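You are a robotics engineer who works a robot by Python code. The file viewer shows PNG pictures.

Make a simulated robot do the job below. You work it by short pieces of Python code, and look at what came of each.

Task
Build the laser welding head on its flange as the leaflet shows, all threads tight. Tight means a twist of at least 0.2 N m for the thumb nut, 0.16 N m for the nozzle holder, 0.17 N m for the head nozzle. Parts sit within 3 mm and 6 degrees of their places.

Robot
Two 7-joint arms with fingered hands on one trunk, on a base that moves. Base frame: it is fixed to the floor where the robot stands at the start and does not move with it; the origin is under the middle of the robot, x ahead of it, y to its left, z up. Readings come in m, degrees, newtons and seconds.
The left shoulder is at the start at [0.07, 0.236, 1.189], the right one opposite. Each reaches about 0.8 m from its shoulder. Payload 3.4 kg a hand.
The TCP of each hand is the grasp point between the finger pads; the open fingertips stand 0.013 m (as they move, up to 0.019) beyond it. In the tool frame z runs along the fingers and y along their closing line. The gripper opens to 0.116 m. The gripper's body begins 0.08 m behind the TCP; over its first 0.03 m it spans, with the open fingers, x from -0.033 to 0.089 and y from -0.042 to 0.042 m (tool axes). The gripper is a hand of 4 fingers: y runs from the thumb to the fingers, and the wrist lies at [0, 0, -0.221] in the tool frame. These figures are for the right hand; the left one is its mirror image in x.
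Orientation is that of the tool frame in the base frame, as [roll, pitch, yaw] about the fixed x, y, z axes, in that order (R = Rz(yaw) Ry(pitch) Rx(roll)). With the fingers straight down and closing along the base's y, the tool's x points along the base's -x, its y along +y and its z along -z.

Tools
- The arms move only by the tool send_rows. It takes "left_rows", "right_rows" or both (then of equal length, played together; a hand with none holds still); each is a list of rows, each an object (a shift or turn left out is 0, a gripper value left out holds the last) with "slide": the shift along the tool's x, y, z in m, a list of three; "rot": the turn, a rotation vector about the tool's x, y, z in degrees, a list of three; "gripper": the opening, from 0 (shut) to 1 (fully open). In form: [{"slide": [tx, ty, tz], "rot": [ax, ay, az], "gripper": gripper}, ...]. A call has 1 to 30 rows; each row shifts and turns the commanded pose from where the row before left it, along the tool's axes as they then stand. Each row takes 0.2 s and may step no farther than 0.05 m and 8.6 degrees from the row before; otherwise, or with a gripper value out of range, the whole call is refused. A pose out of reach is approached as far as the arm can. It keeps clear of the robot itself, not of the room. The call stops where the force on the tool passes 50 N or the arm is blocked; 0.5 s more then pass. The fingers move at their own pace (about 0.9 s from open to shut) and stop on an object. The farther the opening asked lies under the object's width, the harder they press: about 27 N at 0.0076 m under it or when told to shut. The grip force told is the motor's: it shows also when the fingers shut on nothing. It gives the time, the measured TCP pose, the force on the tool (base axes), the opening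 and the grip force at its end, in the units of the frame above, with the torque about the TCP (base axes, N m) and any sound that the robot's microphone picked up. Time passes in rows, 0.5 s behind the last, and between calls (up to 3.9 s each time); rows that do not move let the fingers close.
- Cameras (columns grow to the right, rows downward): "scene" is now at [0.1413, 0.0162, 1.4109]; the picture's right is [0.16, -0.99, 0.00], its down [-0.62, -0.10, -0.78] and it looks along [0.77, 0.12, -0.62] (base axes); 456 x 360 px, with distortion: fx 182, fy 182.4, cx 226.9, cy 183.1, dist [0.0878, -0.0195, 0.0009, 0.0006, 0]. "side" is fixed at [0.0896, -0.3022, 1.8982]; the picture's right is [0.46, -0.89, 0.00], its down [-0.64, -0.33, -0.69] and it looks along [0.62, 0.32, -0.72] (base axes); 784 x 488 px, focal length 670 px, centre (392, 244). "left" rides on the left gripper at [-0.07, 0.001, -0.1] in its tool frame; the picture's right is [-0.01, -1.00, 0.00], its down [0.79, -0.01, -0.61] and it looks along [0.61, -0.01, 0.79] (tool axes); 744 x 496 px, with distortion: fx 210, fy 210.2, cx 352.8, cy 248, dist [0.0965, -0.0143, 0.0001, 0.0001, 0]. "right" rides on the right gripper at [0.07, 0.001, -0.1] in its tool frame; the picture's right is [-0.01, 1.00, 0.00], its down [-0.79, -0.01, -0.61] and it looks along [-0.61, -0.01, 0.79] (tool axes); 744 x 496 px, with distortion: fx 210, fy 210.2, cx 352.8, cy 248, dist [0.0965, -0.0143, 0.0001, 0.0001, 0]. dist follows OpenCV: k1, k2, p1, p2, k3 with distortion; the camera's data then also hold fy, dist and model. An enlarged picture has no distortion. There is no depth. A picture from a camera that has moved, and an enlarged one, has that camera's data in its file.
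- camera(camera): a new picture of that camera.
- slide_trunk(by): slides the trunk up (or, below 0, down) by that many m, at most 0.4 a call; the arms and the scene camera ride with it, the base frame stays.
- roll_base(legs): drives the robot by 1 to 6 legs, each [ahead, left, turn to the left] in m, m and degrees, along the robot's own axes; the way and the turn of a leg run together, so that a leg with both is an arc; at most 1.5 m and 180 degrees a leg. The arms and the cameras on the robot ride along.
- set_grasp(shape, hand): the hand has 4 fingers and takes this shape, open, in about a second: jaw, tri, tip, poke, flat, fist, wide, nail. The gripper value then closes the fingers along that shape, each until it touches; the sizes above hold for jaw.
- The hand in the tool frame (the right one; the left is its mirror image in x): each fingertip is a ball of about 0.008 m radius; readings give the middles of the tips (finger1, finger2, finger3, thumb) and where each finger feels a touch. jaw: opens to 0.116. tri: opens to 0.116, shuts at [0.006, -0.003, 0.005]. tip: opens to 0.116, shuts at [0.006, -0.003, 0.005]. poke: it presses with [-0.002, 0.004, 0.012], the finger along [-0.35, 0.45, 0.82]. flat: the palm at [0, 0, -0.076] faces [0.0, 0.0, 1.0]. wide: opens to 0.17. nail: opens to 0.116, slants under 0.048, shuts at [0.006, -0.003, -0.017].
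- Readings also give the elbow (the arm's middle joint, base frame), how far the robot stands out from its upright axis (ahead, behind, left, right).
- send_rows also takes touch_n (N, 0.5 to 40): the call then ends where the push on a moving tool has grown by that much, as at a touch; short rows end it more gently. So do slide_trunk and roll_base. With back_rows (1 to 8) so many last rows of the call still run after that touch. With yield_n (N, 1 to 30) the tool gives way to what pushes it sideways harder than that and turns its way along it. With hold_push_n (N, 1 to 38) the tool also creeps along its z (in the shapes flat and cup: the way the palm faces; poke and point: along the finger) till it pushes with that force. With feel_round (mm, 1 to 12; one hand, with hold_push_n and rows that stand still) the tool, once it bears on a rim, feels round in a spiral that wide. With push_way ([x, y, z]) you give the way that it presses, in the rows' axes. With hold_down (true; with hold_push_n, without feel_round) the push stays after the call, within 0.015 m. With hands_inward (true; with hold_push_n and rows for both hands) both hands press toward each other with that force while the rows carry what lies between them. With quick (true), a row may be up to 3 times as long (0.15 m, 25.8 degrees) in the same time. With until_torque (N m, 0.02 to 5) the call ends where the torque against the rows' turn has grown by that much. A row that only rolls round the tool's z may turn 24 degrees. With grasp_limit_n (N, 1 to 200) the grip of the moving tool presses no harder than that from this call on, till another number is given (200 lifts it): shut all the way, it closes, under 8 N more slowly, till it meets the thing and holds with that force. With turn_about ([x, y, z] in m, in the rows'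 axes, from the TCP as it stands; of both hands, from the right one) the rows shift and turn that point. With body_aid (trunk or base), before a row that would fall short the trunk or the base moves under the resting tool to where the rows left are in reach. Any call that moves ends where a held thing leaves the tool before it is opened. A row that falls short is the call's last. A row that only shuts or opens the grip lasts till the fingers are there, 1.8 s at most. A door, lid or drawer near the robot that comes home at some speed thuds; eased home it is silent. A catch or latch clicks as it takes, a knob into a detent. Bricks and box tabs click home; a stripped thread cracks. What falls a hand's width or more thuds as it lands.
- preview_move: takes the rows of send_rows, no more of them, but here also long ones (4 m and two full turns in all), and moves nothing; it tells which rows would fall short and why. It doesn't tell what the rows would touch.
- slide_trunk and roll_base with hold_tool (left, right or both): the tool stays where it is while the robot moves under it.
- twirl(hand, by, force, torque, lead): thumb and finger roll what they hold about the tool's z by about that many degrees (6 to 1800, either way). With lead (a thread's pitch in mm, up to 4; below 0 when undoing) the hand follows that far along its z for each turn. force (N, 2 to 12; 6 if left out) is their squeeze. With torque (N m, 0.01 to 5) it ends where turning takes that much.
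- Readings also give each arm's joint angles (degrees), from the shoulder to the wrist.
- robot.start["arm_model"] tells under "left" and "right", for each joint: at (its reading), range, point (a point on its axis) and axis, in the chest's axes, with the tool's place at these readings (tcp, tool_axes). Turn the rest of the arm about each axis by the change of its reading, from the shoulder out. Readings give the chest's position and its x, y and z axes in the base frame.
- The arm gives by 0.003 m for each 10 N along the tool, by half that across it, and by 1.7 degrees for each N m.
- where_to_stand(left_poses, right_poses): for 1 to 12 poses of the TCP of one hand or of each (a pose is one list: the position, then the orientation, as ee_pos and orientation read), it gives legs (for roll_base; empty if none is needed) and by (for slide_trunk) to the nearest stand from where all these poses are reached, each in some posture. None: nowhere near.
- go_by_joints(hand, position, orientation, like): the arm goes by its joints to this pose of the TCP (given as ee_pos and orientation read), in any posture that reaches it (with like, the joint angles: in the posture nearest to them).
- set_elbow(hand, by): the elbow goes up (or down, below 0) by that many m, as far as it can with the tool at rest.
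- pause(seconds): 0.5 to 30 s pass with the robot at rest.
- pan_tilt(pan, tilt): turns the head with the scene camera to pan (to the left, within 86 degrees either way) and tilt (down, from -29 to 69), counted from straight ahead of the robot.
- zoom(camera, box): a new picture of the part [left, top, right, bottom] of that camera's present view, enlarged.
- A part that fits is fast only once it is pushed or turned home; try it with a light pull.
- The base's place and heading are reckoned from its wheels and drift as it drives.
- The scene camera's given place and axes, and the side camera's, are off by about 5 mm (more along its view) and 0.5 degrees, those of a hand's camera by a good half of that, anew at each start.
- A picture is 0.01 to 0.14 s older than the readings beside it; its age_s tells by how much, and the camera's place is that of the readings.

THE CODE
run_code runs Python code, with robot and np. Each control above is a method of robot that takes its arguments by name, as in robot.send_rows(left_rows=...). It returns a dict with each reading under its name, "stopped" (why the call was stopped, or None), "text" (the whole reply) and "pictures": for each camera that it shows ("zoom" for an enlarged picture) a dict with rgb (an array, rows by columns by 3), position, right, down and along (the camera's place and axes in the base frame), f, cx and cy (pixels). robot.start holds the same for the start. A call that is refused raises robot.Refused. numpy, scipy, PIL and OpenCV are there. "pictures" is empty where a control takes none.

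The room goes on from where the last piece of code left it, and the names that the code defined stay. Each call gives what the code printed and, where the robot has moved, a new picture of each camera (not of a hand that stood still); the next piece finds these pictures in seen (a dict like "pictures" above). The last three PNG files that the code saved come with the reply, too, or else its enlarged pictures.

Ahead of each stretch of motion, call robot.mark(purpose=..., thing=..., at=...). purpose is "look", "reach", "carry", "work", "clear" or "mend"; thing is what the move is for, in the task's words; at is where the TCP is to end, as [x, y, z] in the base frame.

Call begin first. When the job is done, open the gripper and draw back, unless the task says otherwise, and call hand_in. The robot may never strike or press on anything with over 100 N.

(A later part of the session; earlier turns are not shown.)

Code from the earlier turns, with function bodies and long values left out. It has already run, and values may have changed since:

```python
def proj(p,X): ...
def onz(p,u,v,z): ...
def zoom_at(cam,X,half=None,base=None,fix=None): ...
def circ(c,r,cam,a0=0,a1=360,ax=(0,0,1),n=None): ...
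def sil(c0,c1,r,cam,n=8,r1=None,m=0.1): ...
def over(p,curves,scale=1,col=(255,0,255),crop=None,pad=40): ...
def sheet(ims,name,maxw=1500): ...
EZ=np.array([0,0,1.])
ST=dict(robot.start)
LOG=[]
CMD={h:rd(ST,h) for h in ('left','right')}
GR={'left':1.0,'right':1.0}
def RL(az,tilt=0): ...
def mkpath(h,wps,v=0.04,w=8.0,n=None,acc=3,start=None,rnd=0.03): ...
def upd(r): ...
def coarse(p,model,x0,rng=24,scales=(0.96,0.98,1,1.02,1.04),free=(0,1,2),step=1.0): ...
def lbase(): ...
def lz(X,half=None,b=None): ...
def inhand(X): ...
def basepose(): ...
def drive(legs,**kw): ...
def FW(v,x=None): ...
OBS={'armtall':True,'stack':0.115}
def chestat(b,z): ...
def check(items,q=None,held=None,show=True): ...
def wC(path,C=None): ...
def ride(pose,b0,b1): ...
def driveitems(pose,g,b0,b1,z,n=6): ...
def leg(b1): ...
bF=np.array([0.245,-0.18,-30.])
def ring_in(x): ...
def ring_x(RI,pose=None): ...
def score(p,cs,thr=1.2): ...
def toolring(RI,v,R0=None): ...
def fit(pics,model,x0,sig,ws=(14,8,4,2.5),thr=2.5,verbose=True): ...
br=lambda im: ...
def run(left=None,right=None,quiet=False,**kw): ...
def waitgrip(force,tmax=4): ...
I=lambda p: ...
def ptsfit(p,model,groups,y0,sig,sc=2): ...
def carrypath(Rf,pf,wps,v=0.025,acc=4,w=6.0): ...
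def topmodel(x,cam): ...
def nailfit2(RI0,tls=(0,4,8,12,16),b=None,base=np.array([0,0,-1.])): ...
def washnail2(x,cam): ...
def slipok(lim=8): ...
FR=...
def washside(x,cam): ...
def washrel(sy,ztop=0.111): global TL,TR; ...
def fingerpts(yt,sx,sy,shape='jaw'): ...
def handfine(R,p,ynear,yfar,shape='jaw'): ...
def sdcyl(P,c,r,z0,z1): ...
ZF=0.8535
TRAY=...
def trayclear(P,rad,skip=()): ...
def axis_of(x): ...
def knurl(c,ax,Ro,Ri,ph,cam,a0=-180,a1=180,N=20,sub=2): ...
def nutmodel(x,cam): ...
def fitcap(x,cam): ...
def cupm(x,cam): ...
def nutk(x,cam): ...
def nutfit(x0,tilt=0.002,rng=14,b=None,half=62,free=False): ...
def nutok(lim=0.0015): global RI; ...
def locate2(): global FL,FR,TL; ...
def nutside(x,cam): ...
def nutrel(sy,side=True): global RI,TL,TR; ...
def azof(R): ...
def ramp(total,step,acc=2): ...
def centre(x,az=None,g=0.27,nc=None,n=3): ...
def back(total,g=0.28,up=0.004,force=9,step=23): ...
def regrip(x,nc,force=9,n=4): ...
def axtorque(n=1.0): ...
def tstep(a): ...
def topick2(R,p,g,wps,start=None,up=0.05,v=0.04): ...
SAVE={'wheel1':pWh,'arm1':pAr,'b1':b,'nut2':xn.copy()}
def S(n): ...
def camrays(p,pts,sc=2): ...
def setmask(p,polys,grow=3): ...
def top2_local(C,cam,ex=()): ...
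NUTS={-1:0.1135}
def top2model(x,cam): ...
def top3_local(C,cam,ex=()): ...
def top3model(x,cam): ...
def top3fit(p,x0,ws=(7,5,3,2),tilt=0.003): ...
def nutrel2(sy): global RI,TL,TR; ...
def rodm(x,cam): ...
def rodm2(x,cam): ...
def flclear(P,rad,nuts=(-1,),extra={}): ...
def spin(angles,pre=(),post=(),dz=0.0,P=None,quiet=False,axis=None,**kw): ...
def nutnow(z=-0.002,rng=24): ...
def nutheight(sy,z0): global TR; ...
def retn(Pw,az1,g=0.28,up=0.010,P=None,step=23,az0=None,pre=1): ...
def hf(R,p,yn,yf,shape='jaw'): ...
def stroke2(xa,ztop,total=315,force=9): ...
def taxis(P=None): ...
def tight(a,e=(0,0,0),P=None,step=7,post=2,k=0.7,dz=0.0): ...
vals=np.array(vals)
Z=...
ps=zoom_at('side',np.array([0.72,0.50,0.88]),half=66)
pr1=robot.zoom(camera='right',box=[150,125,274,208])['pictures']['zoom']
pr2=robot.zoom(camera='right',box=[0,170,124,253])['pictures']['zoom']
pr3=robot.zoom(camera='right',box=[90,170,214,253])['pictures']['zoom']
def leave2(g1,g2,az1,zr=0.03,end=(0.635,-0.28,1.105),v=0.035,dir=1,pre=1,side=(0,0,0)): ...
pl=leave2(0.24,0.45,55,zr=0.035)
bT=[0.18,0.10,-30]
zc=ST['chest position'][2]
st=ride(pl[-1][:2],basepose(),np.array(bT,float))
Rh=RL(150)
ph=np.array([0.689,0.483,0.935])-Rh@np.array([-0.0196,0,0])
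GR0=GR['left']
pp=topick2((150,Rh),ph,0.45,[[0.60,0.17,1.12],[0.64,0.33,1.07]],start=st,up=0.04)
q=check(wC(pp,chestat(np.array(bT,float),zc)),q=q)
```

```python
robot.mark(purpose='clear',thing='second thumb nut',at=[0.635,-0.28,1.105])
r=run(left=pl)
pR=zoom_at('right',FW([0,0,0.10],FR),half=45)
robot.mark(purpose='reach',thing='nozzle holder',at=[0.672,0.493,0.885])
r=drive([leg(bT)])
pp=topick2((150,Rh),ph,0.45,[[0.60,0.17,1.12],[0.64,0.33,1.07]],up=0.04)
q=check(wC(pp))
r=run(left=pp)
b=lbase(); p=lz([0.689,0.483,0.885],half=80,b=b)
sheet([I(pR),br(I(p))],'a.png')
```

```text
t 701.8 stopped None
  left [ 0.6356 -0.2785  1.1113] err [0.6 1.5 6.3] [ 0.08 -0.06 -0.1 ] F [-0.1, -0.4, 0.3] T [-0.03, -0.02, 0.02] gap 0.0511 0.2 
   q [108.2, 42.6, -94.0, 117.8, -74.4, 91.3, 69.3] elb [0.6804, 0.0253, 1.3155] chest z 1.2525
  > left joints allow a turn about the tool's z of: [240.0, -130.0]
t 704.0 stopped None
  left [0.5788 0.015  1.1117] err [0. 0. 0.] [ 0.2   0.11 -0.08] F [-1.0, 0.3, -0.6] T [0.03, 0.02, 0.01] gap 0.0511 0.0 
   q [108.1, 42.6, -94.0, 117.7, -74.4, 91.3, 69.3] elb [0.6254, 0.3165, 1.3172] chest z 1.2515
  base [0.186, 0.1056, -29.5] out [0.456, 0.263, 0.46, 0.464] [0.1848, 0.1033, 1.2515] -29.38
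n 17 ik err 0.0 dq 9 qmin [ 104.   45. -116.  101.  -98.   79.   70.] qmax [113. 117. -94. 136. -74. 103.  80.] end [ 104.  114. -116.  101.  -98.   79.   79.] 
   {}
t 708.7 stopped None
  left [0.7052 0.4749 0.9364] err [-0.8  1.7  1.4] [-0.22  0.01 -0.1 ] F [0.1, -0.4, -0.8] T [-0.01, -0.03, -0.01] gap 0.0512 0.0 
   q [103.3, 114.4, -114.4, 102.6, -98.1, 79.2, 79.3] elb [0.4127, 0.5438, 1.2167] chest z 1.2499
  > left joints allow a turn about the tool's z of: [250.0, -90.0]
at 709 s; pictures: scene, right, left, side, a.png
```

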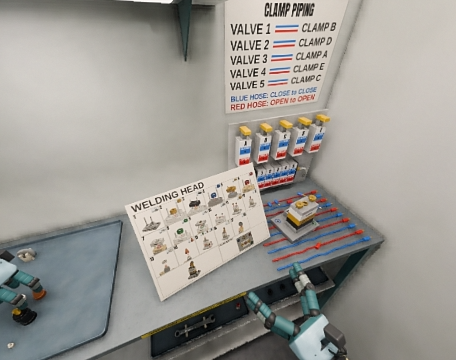

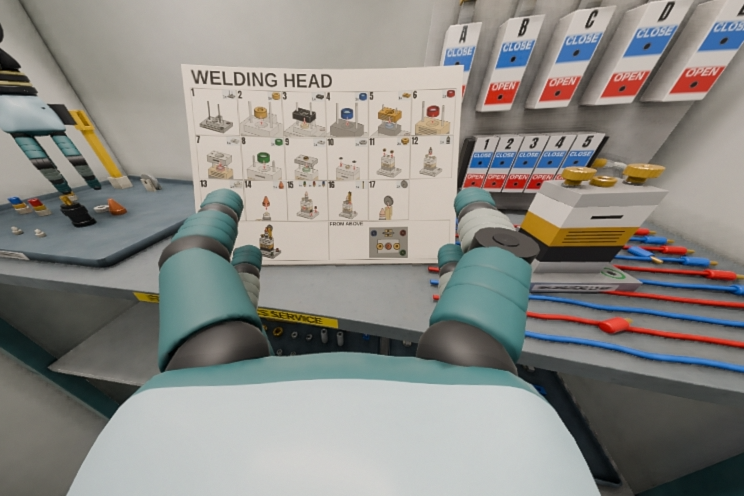

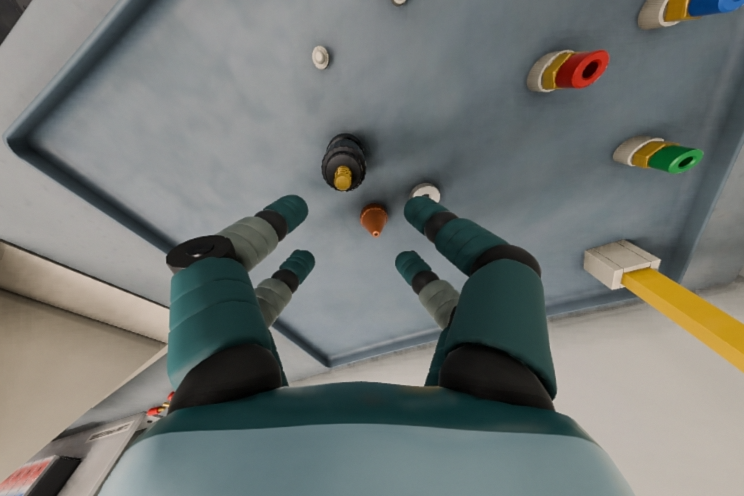

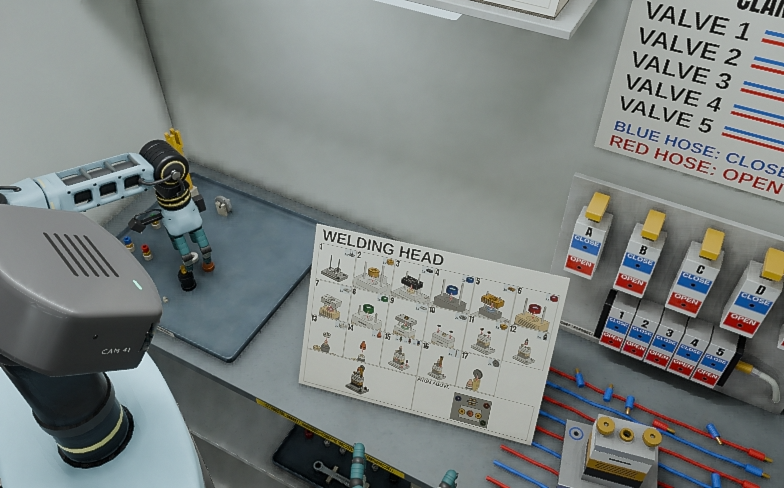

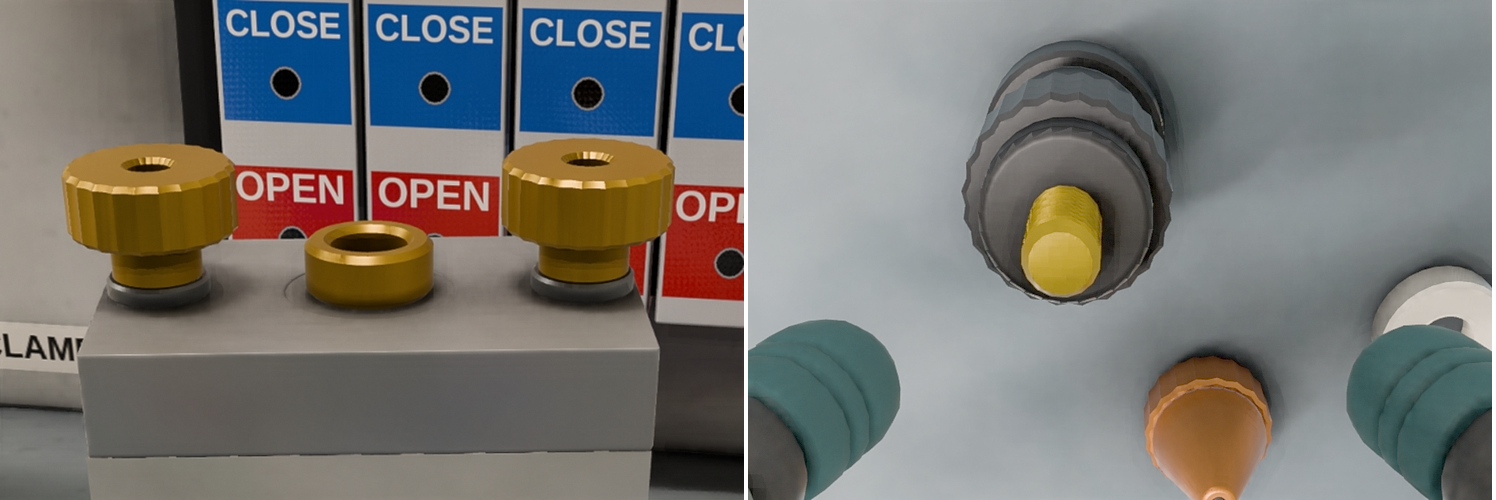

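```python
b=lbase(); pH=lz([0.684,0.481,0.885],half=50,b=b); pN=lz([0.745,0.479,0.87],half=40,b=b)
pHr=zoom_at('right',np.array([0.70,0.485,0.885]),half=40)
SAVE['hold1']=pH; SAVE['noz1']=pN; SAVE['side_parts']=ps
sheet([br(I(pH)),br(I(pN)),br(I(pHr))],'a.png'); S('knurl'); S('br'); S('axis_of'); S('onz'); S('ring_in'); S('ring_x'); S('pinchring')
```

```text
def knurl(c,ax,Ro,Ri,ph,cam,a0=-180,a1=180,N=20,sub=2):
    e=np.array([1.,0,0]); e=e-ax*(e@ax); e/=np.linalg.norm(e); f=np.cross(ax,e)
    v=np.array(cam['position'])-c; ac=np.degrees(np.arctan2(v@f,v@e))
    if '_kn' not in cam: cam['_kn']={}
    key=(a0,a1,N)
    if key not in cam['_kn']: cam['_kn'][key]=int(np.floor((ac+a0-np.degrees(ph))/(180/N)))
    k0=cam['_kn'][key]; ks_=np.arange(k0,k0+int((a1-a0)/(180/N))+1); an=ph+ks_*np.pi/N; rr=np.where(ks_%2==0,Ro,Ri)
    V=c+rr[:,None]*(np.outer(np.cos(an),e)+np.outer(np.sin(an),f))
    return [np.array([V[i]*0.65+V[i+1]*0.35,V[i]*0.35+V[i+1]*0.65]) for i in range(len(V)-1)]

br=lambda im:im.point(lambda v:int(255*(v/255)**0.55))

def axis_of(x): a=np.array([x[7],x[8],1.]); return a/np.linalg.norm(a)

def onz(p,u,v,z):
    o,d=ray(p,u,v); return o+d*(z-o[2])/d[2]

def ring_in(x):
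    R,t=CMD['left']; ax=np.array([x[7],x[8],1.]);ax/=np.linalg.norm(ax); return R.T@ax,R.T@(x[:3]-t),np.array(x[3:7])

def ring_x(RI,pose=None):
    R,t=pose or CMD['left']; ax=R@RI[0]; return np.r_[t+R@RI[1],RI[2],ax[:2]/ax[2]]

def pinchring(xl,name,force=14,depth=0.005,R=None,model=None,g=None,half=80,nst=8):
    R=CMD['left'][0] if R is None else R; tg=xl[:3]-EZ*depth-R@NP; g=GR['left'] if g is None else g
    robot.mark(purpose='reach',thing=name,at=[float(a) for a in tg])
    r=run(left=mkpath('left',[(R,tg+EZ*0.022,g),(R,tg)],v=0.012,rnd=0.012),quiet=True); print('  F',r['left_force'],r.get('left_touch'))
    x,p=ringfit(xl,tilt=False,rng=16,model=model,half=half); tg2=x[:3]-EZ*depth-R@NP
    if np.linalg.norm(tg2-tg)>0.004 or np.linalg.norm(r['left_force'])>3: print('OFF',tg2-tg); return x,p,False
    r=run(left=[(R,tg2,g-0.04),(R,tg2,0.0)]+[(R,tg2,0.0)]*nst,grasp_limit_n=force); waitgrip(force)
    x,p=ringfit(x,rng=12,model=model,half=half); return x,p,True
at 709 s; pictures: a.png
```

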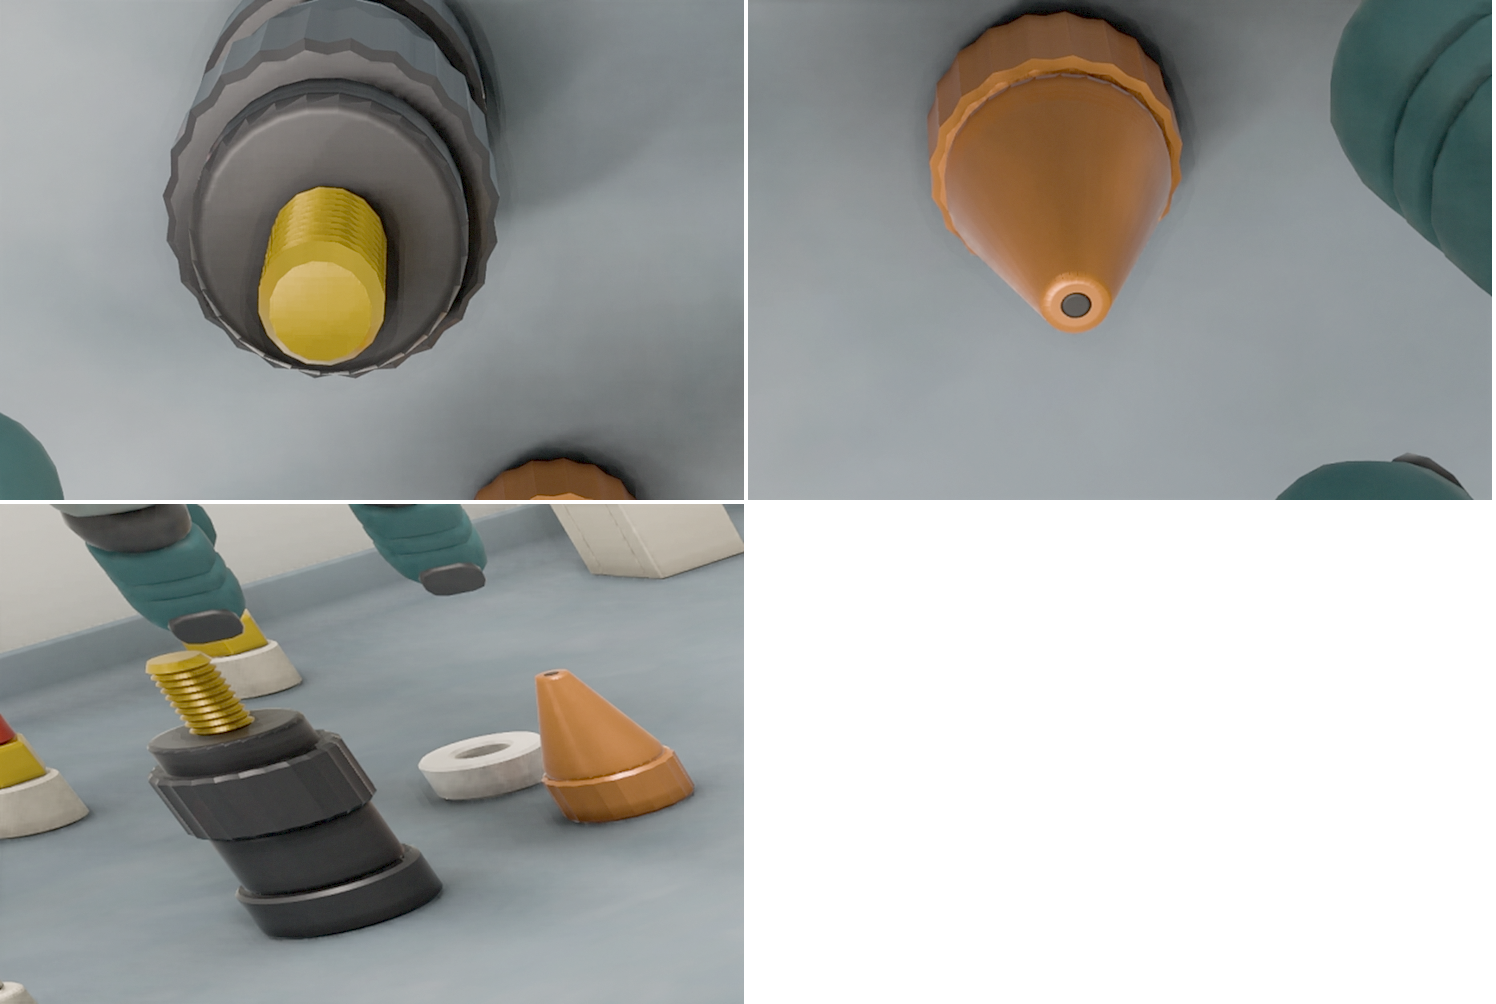

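```python
def P_(L,du=0,dv=504): return [(u-du,v-dv) for u,v in L]
def hm(y):
    c=np.array(y[:3]); R0_,h0,Rb,z1,z2,Rc,z3,Rs,z4=y[3:]
    return [circ(c+EZ*z,r,pHr,-180,180,n=120) for r,z in ((R0_,0),(R0_,h0),(Rb,z1),(Rb,z2),(Rc,z3),(Rs,z4))]
G=[(0,P_([(265,935),(300,938),(350,932),(400,917),(435,898),(442,887)])),(1,P_([(238,893),(250,903),(300,901),(350,889),(400,868),(418,851)])),
   (2,P_([(188,832),(215,840),(260,836),(310,825),(350,808),(375,788)])),(3,P_([(150,780),(175,786),(220,781),(270,770),(310,755),(338,738)])),
   (4,P_([(148,747),(175,755),(220,750),(265,738),(300,718),(165,735),(265,710)])),(5,P_([(146,667),(175,652),(209,657),(180,672)]))]
y0=np.array([0.684,0.481,0.8535,0.015,0.008,0.015,0.024,0.038,0.0125,0.044,0.005,0.058])
y=ptsfit(pHr,hm,G,y0,[0.004,0.004,0.004]+[0.004]*9,sc=1); print(y*1000, np.linalg.norm(y[:3]-pHr['position']))
def nm(y):
    c=np.array(y[:3]); R0_,h0,Rt,z4=y[3:]
    return [circ(c+EZ*z,r,pHr,-180,180,n=120) for r,z in ((R0_,0),(R0_,h0),(Rt,z4))]
G2=[(0,P_([(562,815),(585,823),(630,818),(670,805),(693,788)])),(1,P_([(542,779),(560,785),(600,781),(640,770),(672,750)])),(2,P_([(536,676),(552,669),(568,672),(552,679)]))]
yn=ptsfit(pHr,nm,G2,np.array([0.746,0.478,0.8535,0.013,0.009,0.003,0.034]),[0.004]*7,sc=1); print(yn*1000)
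br(over(pHr,hm(y)+nm(yn),scale=2)).save('a.png')
```

```text
rms 0.6384554465205237
[680.5993 483.8973 856.5936  14.6436   8.9153  14.7163  24.3427  37.1696  11.7738  42.8762   5.3838  58.5627] 0.7357216536678488
rms 2.525695929299448
[739.8828 482.6643 856.012   13.1213   5.5523   3.6697  33.2525]
at 709 s; pictures: a.png
```

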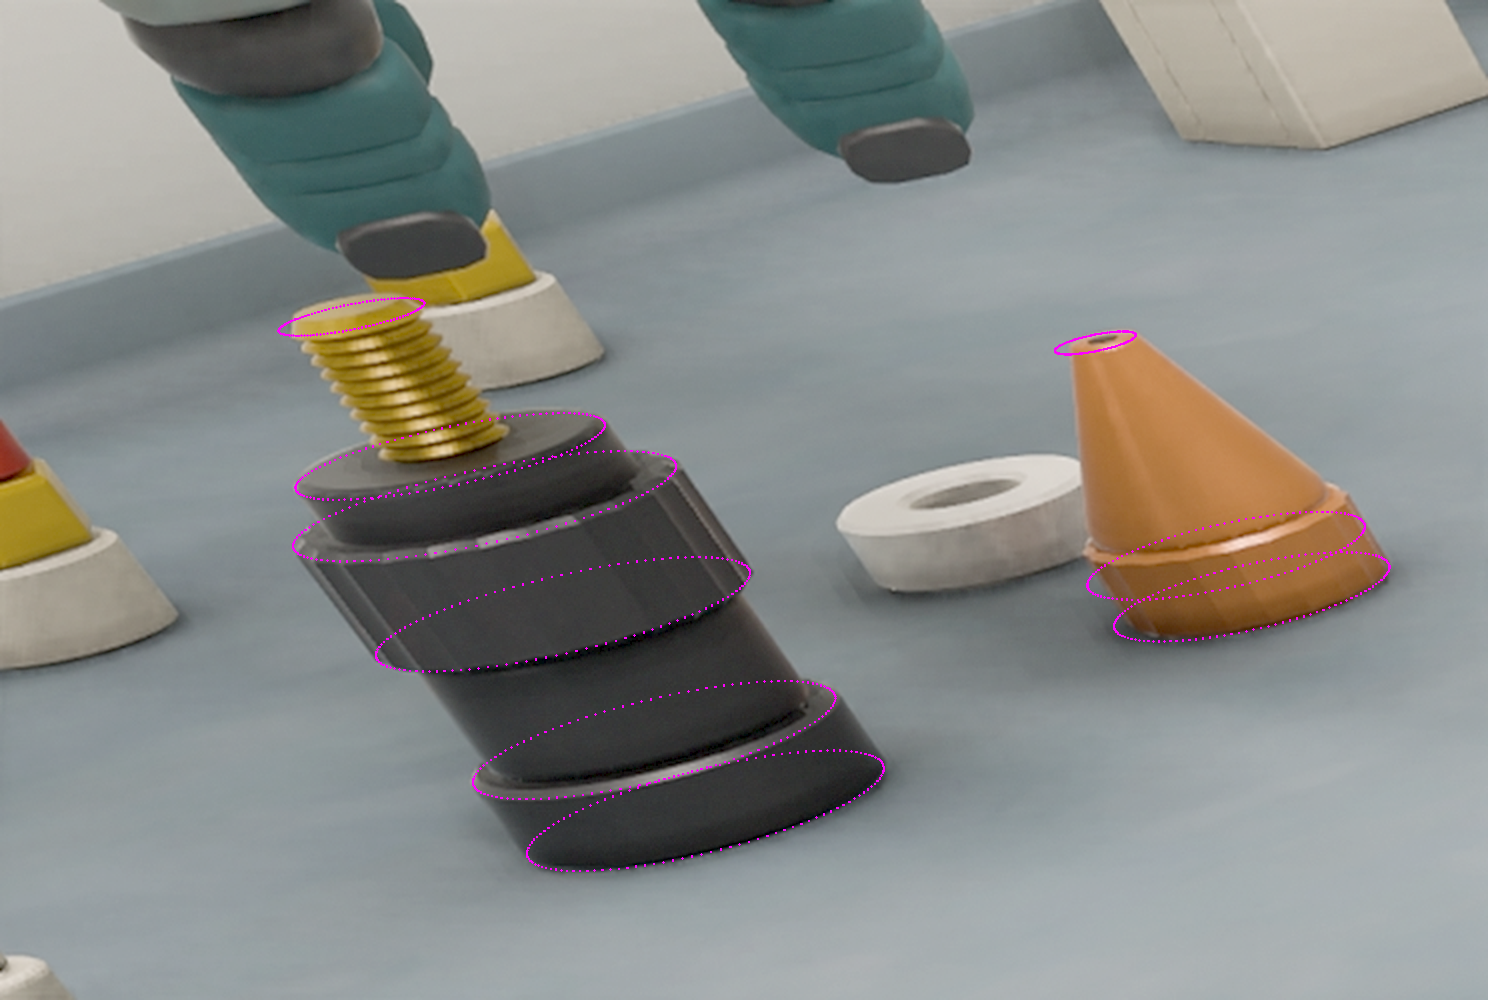

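```python
HD=dict(Rb=0.015,hb=0.0135,ch=0.0007,Rc=0.0114,zc=0.0055,Rs=0.004,zs=0.0215,R0=0.015,z0=-0.0287,zb=-0.0376,k=0.962)
HK=[]
def holdm(x,cam):
    D=dict(HD); D.update(zip(HK,x[10:])); c=x[:3]; ax=axis_of(x); R=D['Rb']; ch=D['ch']; k=D['k']
    o=knurl(c,ax,R-ch,(R-ch)*k,x[9],cam,-100,100,N=24)+knurl(c-ax*ch,ax,R,R*k,x[9],cam,-110,110,N=24)+knurl(c-ax*(D['hb']-ch),ax,R,R*k,x[9],cam,-45,45,N=24)
    o+=[circ(c+ax*D['zs'],D['Rs'],cam,0,348,ax,n=30),circ(c+ax*D['zc'],D['Rc'],cam,0,352,ax,n=45),circ(c+ax*(D['z0']-0.0005),D['R0'],cam,-50,50,ax,n=18),circ(c+ax*(D['zb']+0.0005),D['R0'],cam,-50,50,ax,n=18)]
    o+=sil(c+ax*D['zc'],c+ax*(D['zs']-0.001),0.005,cam,n=6)
    return o
def hold0(x,cam):
    D=HD; c=x[:3]; ax=axis_of(x); R=D['Rb']-0.0003
    return [circ(c-ax*D['ch'],R,cam,-130,130,ax),circ(c-ax*(D['hb']-D['ch']),R,cam,-45,45,ax),circ(c+ax*D['zs'],D['Rs'],cam,0,348,ax,n=30),circ(c+ax*D['zc'],D['Rc'],cam,0,352,ax,n=45),circ(c+ax*(D['zb']+0.0005),D['R0'],cam,-50,50,ax,n=18)]+sil(c+ax*D['zc'],c+ax*(D['zs']-0.001),0.005,cam,n=6)
b=lbase(); pH=lz([0.682,0.481,0.88],half=62,b=b)
c0=onz(pH,*proj(pH,onz(SAVE['hold1'],331,208,0.891))[0],0.891); print(c0)
x=np.r_[c0,0.015,0,0,0,0,0,0]
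x=coarse(pH,hold0,x,rng=14,scales=(0.94,0.96,0.98,1,1.02,1.04,1.06)); x=fit([pH],hold0,x,[.004,.004,.004,0,0,0,0,0.002,0.002,0],ws=(5,3)); print(x[:3])
br(over(pH,hold0(x,pH),scale=2)).save('a.png')
```

```text
[0.6777 0.4805 0.891 ]
  fit: inl 93/163 med 0.73 px
[0.6783 0.4802 0.8933]
at 709 s; pictures: a.png
```

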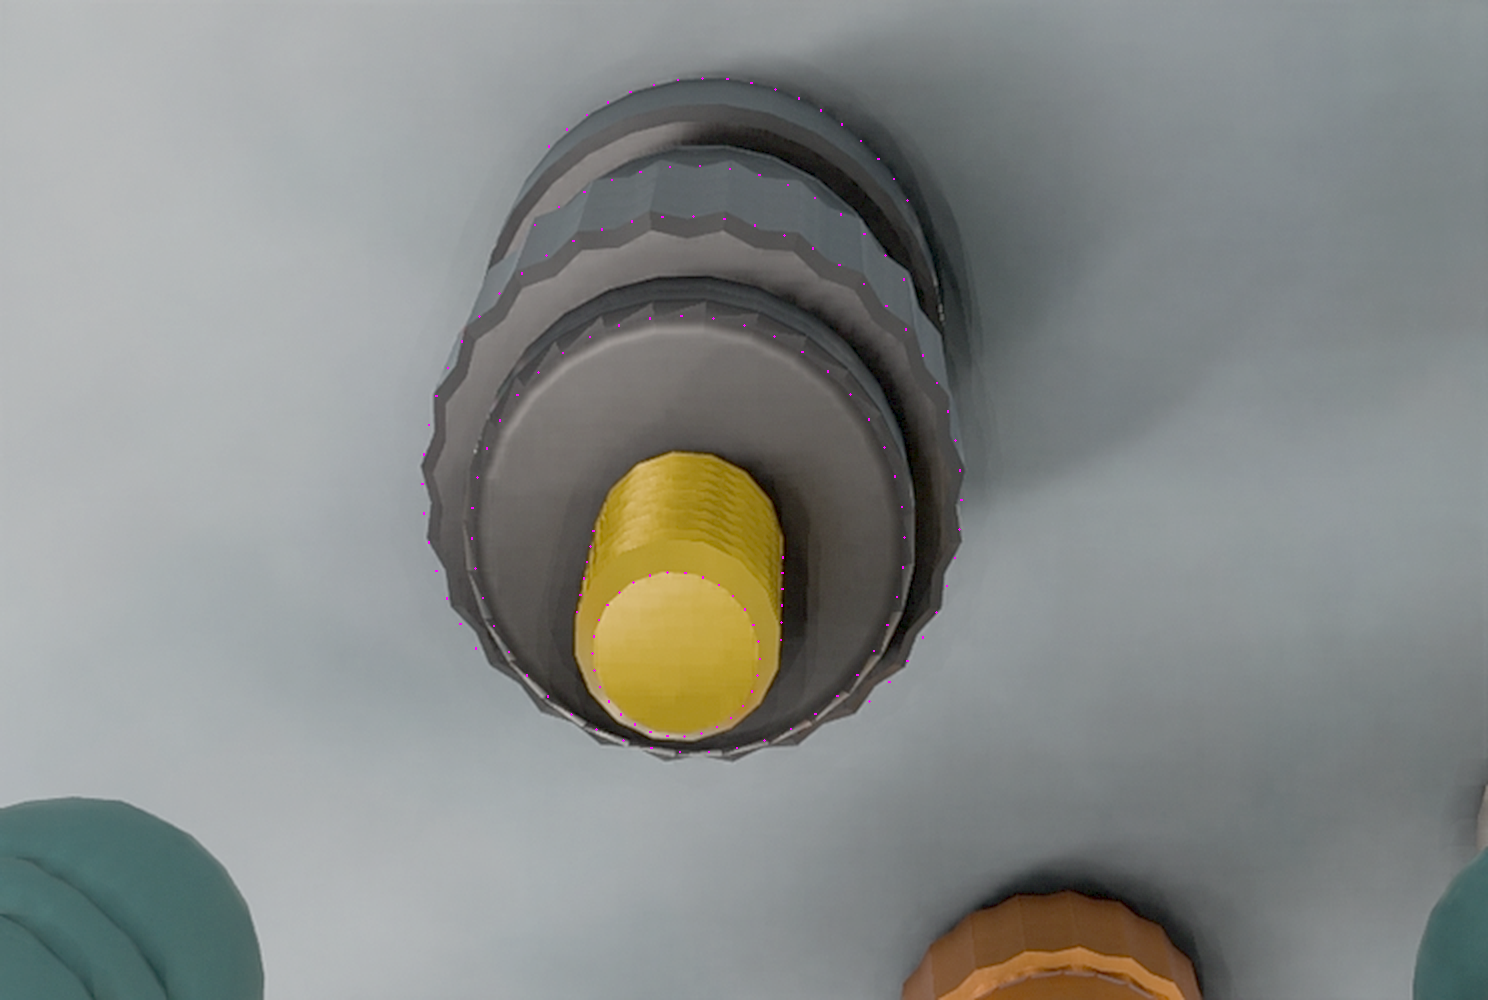

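```python
def holdfit(x0,tilt=0.002,rng=14,b=None,half=None,keys=(),p=None,mask=None,zoff=-0.008):
    global HK
    x=np.r_[np.array(x0[:9]),0.]
    if p is None:
        b=b or lbase(); half=half or 62*0.145/np.linalg.norm(x[:3]-b['position']); p=lz(x[:3]+EZ*zoff,half=min(half,110),b=b)
    if mask is not None: setmask(p,mask)
    if rng: x=coarse(p,hold0,x,rng=rng,scales=(0.98,0.99,1,1.01,1.02))
    x=fit([p],hold0,x,[.004,.004,.004,0,0,0,0,tilt,tilt,0],ws=(4,3),verbose=False); best=None
    HK=[]
    for ph in np.radians(np.arange(0,15,3)):
        p.pop('_kn',None); y=fit([p],holdm,np.r_[x[:9],ph],[.002,.002,.002,0,0,0,0,tilt,tilt,0.03],ws=(3,2),verbose=False,thr=1.2); sc=score(p,holdm(y,p))
        if best is None or sc>best[0]: best=(sc,y)
    p.pop('_kn',None); sc,y=best
    if keys:
        HK=list(keys); y=fit([p],holdm,np.r_[y,[HD[k] for k in HK]],[.002,.002,.002,0,0,0,0,tilt,tilt,0.03]+[0.01 if k=='k' else 0.001 for k in HK],ws=(5,3,2,2),thr=1.2); HD.update(zip(HK,y[10:])); print({k:round(HD[k]*1000,2) for k in HK}); HK=[]; y=y[:10]; sc=score(p,holdm(y,p))
    print('  holder sc %.2f'%sc,y[:3],'tilt',np.degrees(y[7:9]),'in hand',inhand(y[:3])*1000,'phase %.1f'%(np.degrees(y[9])%15)); return y,p
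xh,pH=holdfit(x,p=pH,rng=0,keys=('hb','ch','Rs','zs','z0','zb','k','R0'))
xh,pH=holdfit(xh,p=pH,rng=0,keys=('hb','ch','Rs','zs','z0','zb','k','Rc','zc'))
br(over(pH,holdm(xh,pH),scale=2)).save('a.png')
```

```text
fit: inl 213/257 med 0.16 px
{'hb': np.float64(14.11), 'ch': np.float64(0.78), 'Rs': np.float64(3.94), 'zs': np.float64(21.93), 'z0': np.float64(-28.55), 'zb': np.float64(-37.99), 'k': np.float64(962.66), 'R0': np.float64(14.9)}
  holder sc 0.77 [0.6784 0.4802 0.8925] tilt [-0.1615 -0.1922] in hand [-27.4153   7.7325  42.5393] phase 7.7
  fit: inl 239/257 med 0.11 px
{'hb': np.float64(14.09), 'ch': np.float64(0.78), 'Rs': np.float64(3.95), 'zs': np.float64(21.97), 'z0': np.float64(-28.61), 'zb': np.float64(-38.08), 'k': np.float64(965.28), 'Rc': np.float64(11.67), 'zc': np.float64(5.54)}
  holder sc 0.83 [0.6784 0.4802 0.8921] tilt [-0.1326 -0.2265] in hand [-27.3309   7.7382  42.8537] phase 7.7
at 709 s; pictures: a.png
```

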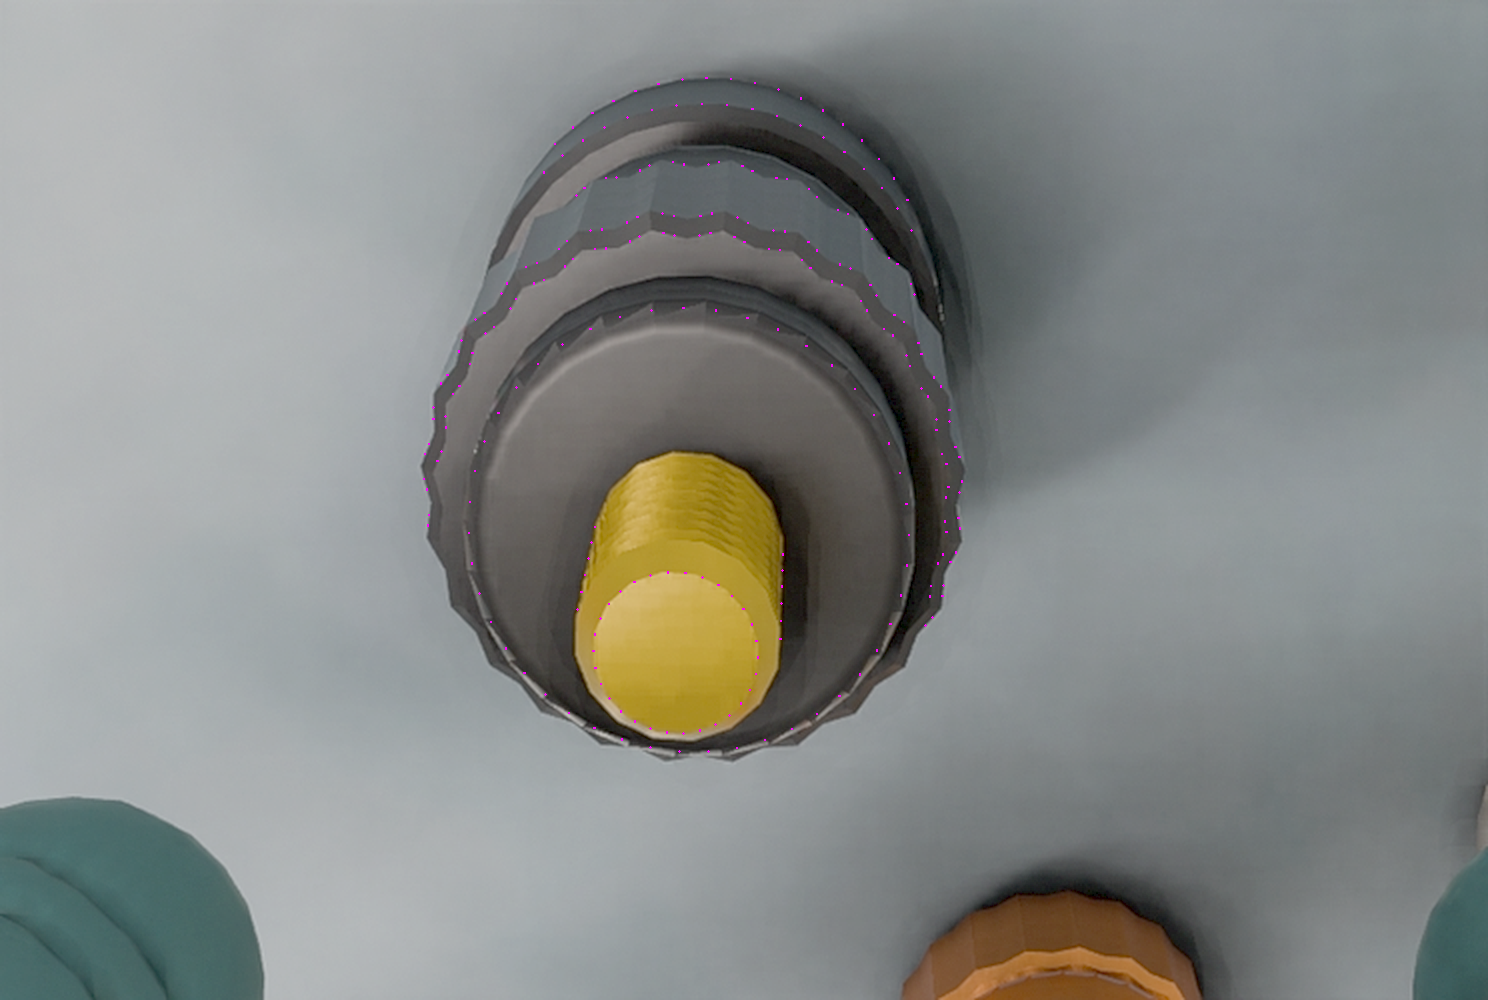

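```python
def nzm0(x,cam):
    c=x[:3]; ax=axis_of(x); return [circ(c,0.0127,cam,-110,110,ax),circ(c+ax*0.0245,0.001,cam,0,330,ax,n=12)]
pn=SAVE['noz1']; cn=onz(pn,1056-748,178,0.8635); print('nozzle',cn,onz(pn,1076-748,304,0.888))
TRAY['holder']=tuple(xh[:2]); d=np.array(xh[:2])-np.array([0.689,0.483])
for k in TRAY:
    if k!='holder': TRAY[k]=tuple(np.array(TRAY[k])+d)
TRAY['nozzle']=tuple(cn[:2]); TRAY.pop('nut2',None)
NH=np.array([-0.0204,-0.0003,-0.0035])
Rg=RL(168); tg=xh[:3]-Rg@NH
pa=mkpath('left',[(Rg,tg+EZ*0.022,0.36),(Rg,tg,0.36)],v=0.012,w=6,rnd=0.012)
for R,p,g in pa[2:]: print({k:round(v*1000) for k,v in trayclear(*hf(R,p,[0.008+0.058*g],[0.008+0.058*g])).items() if v<0.015})
print({k:round(v*1000) for k,v in trayclear(*hf(Rg,tg,[0.022],[0.008,0.015,0.022]),skip=('holder',)).items() if v<0.03})
```

```text
nozzle [0.7382 0.4757 0.8635] [0.7369 0.4761 0.888 ]
{}
{'holder': 11}
{'holder': 6}
{'holder': 4, 'nozzle': 14}
{'holder': 4, 'nozzle': 13}
{'holder': 4, 'nozzle': 13}
{'ceramic': 24, 'nozzle': 4, 'floor': 23}
at 709 s; pictures: none, as the robot has not moved
```

```python
robot.mark(purpose='reach',thing='nozzle holder',at=[float(a) for a in tg])
r=run(left=pa)
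x1,p1=holdfit(xh,rng=20); ims=[br(over(p1,holdm(x1,p1)))]
e=inhand(x1[:3])-NH; print(e*1000)
if np.linalg.norm(e)<0.004 and np.linalg.norm(r['left_force'])<3:
    R,t=CMD['left']; t2=t+R@e*0.8
    r=run(left=[(R,t2,0.32),(R,t2,0.0)]+[(R,t2,0.0)]*5,grasp_limit_n=16); print(r['left_touch'])
    x2,p2=holdfit(x1,rng=12,tilt=0.03); ims.append(br(over(p2,holdm(x2,p2))))
sheet(ims,'a.png')
```

```text
t 710.7 stopped None
  left [0.6956 0.4766 0.889 ] err [-2.7  1.   0.4] [0.04 0.2  0.  ] F [-0.8, 0.3, -1.3] T [-0.02, 0.02, 0.01] gap 0.0413 0.0 
   q [103.6, 113.3, -123.3, 100.3, -99.5, 70.8, 97.7] elb [0.4164, 0.5441, 1.2156] chest z 1.252
  > left joints allow a turn about the tool's z of: [270.0, -70.0]
  holder sc 0.79 [0.6796 0.4794 0.8929] tilt [-0.3374 -0.1165] in hand [-19.1337   0.2153  -4.2386] phase 6.9
[ 1.2663  0.5153 -0.7386]
t 713.3 stopped None
  left [0.6979 0.4768 0.889 ] err [-1.3  1.8 -0.2] [0.02 0.1  0.  ] F [0.2, -0.6, -0.4] T [-0.03, 0.0, -0.04] gap 0.0169 7.5 
   q [103.6, 113.0, -123.2, 100.2, -99.4, 70.9, 97.7] elb [0.4187, 0.5445, 1.2146] chest z 1.252
  > left joints allow a turn about the tool's z of: [270.0, -70.0]
[[-0.0202, 0.0149, 0.0037], None, None, [-0.0197, -0.015, 0.0039]]
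  holder sc 0.77 [0.6779 0.4795 0.893 ] tilt [-1.2362 -0.8308] in hand [-21.7609   0.0367  -3.7807] phase 6.6
at 713 s; pictures: scene, left, side, a.png
```

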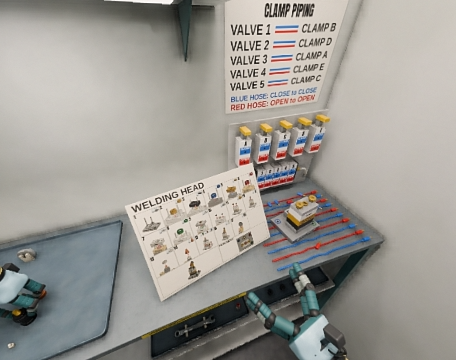

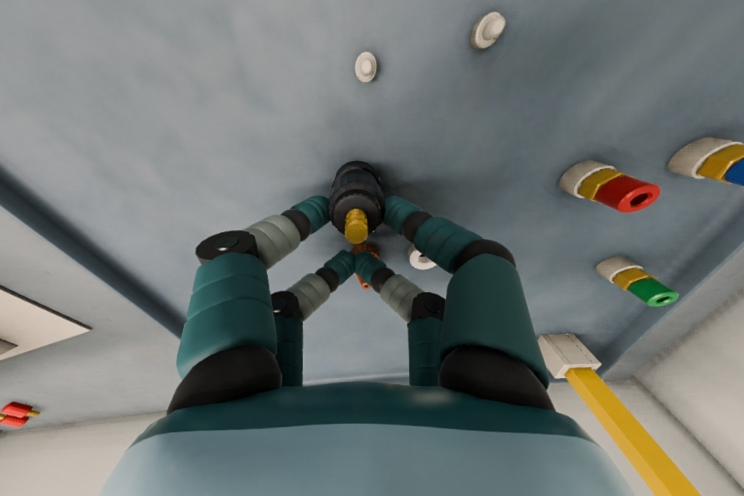

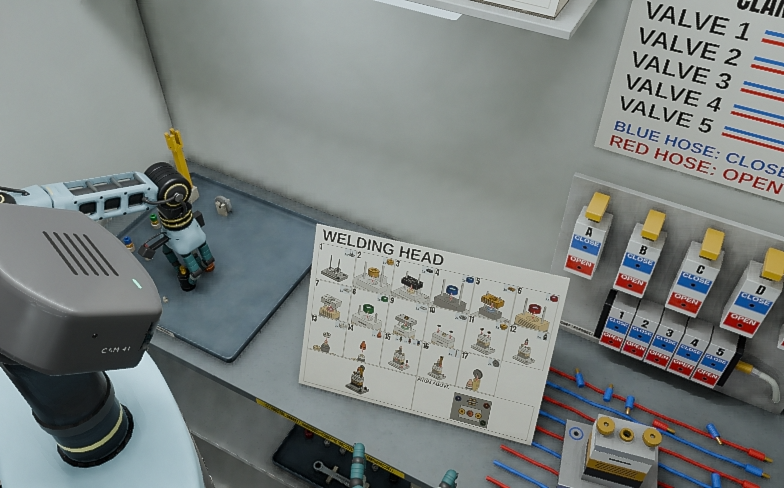

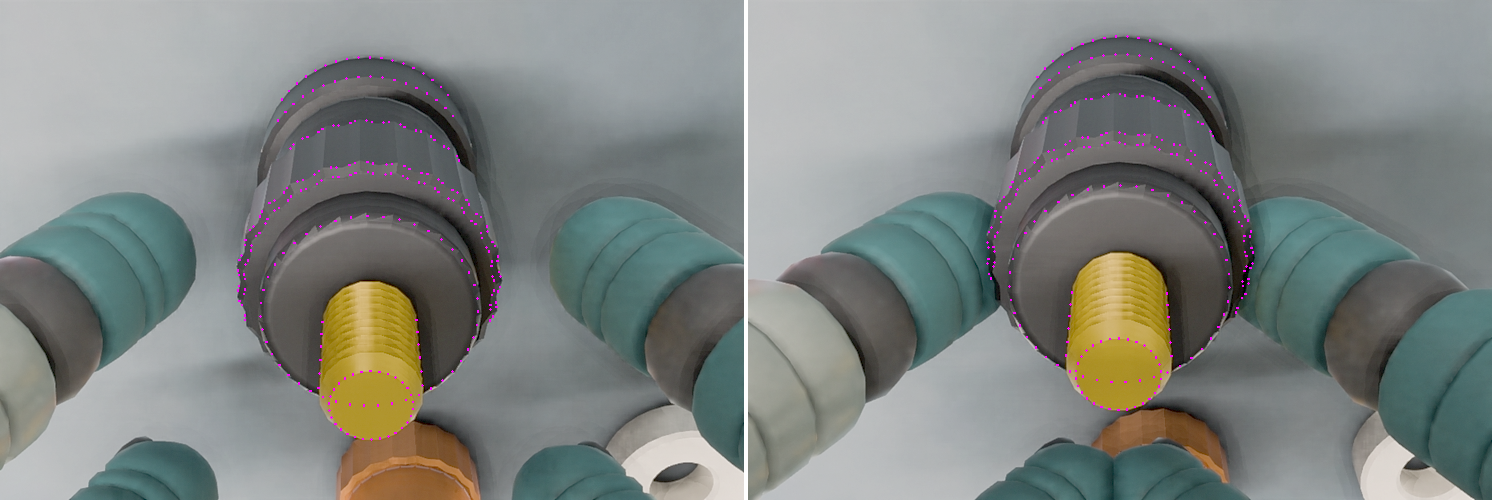

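```python
S('waitgrip')
waitgrip(16); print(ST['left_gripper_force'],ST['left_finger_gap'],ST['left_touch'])
x2,p2=holdfit(x2,rng=8,tilt=0.03); RI=ring_in(x2)
R0,t0=CMD['left']
Rw,tw=toolring(RI,[0,0,0.168],RL(152))
pc=carrypath(Rw,tw+np.array([-0.02,0.0,0.0]),[t0+[-0.002,0,0.06],[0.63,0.35,1.07],[0.585,0.2,1.11],[0.585,0.05,1.09]],v=0.028)
held=[((-0.02,0,z),0.016) for z in (0.0,0.025)]
q=check(wC(pc),held=held); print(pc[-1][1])
q2=check(driveitems(pc[-1][:2],0,basepose(),np.array(bF,float),ST['chest position'][2]),q=q,held=held)
br(over(p2,holdm(x2,p2))).save('a.png')
```

```text
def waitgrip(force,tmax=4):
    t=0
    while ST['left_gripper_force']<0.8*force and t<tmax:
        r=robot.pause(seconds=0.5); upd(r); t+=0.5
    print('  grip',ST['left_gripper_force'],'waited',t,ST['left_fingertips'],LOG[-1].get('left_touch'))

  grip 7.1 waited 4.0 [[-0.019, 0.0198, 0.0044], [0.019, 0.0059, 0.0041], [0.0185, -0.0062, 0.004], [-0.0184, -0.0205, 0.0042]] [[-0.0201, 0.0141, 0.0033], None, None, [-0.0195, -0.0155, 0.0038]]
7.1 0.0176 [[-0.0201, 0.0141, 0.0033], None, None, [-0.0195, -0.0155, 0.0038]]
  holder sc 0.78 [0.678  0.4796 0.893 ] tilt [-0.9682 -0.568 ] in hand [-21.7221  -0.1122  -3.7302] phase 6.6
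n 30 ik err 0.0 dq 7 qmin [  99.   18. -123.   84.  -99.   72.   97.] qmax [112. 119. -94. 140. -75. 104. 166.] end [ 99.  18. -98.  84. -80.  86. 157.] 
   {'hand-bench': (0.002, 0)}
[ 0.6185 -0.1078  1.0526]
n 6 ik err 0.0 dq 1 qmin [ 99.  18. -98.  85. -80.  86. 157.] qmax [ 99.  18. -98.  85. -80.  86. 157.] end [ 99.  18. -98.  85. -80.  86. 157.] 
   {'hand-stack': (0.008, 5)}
at 717 s; pictures: scene, side, a.png
```

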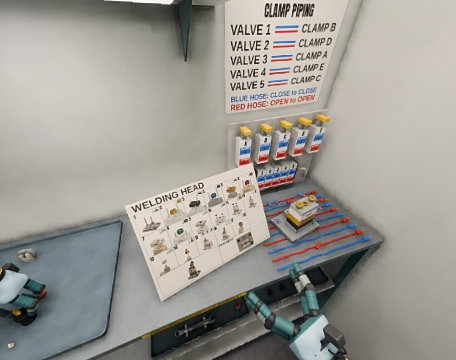

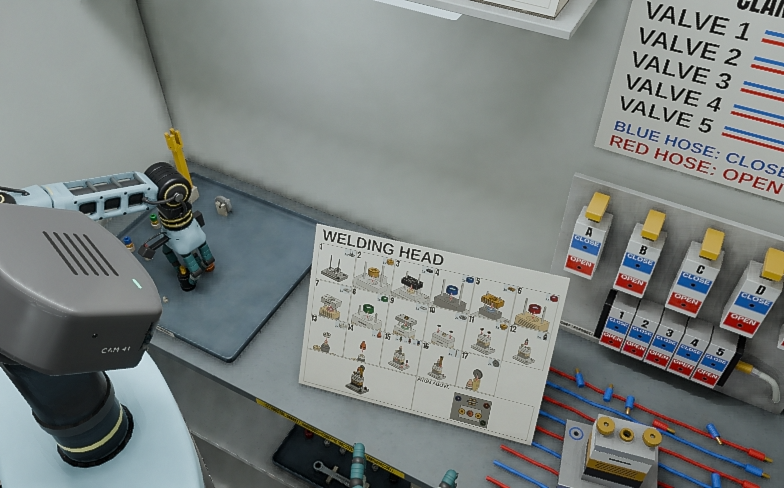

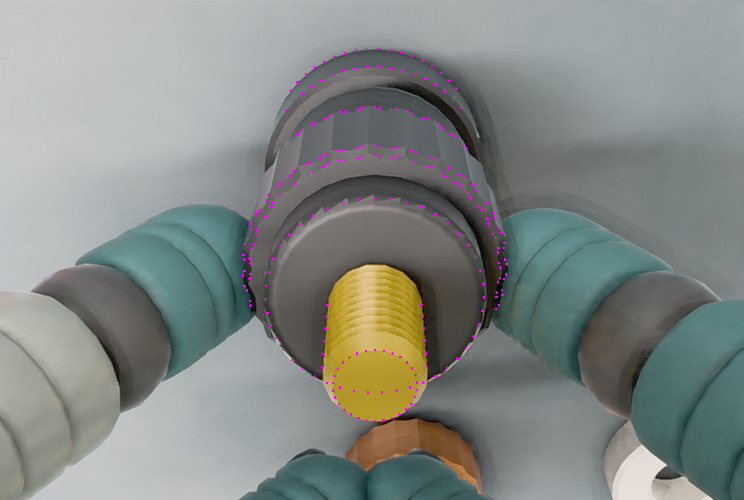

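```python
S('torows')
def holdok(lim=0.0015):
    global RI
    x,p=holdfit(ring_x(RI),tilt=0.08,rng=12); n=ring_in(x); d=np.linalg.norm(n[1]-RI[1]); da=np.degrees(np.linalg.norm(n[0]-RI[0])); RI=n; return d<lim and da<3,br(over(p,holdm(x,p)))
Rw,tw=toolring(RI,[0,0,0.172],RL(152))
pc=carrypath(Rw,tw+np.array([-0.02,0.0,0.0]),[t0+[-0.002,0,0.06],[0.63,0.35,1.07],[0.585,0.2,1.11],[0.585,0.05,1.09]],v=0.026)
robot.mark(purpose='carry',thing='nozzle holder',at=[float(a) for a in toolring(RI,[0,0,0.138],RL(152))[1]])
r=run(left=pc[:5],grasp_limit_n=16); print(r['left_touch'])
ok,im=holdok(); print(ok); im.save('a.png')
```

```text
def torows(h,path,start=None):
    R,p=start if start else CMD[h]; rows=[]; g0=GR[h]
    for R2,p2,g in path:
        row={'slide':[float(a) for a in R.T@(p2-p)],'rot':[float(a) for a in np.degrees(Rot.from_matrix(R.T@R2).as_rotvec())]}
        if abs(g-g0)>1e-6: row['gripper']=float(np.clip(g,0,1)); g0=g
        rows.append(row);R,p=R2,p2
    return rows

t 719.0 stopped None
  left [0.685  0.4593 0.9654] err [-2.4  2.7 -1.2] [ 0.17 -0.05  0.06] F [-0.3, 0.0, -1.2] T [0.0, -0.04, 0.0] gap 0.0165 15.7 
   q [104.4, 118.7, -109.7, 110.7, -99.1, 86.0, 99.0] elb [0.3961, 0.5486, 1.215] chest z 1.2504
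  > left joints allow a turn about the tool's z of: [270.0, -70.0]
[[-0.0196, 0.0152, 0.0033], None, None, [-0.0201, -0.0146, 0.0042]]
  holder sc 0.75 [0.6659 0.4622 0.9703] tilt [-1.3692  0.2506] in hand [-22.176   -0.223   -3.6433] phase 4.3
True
at 719 s; pictures: scene, left, side, a.png
```

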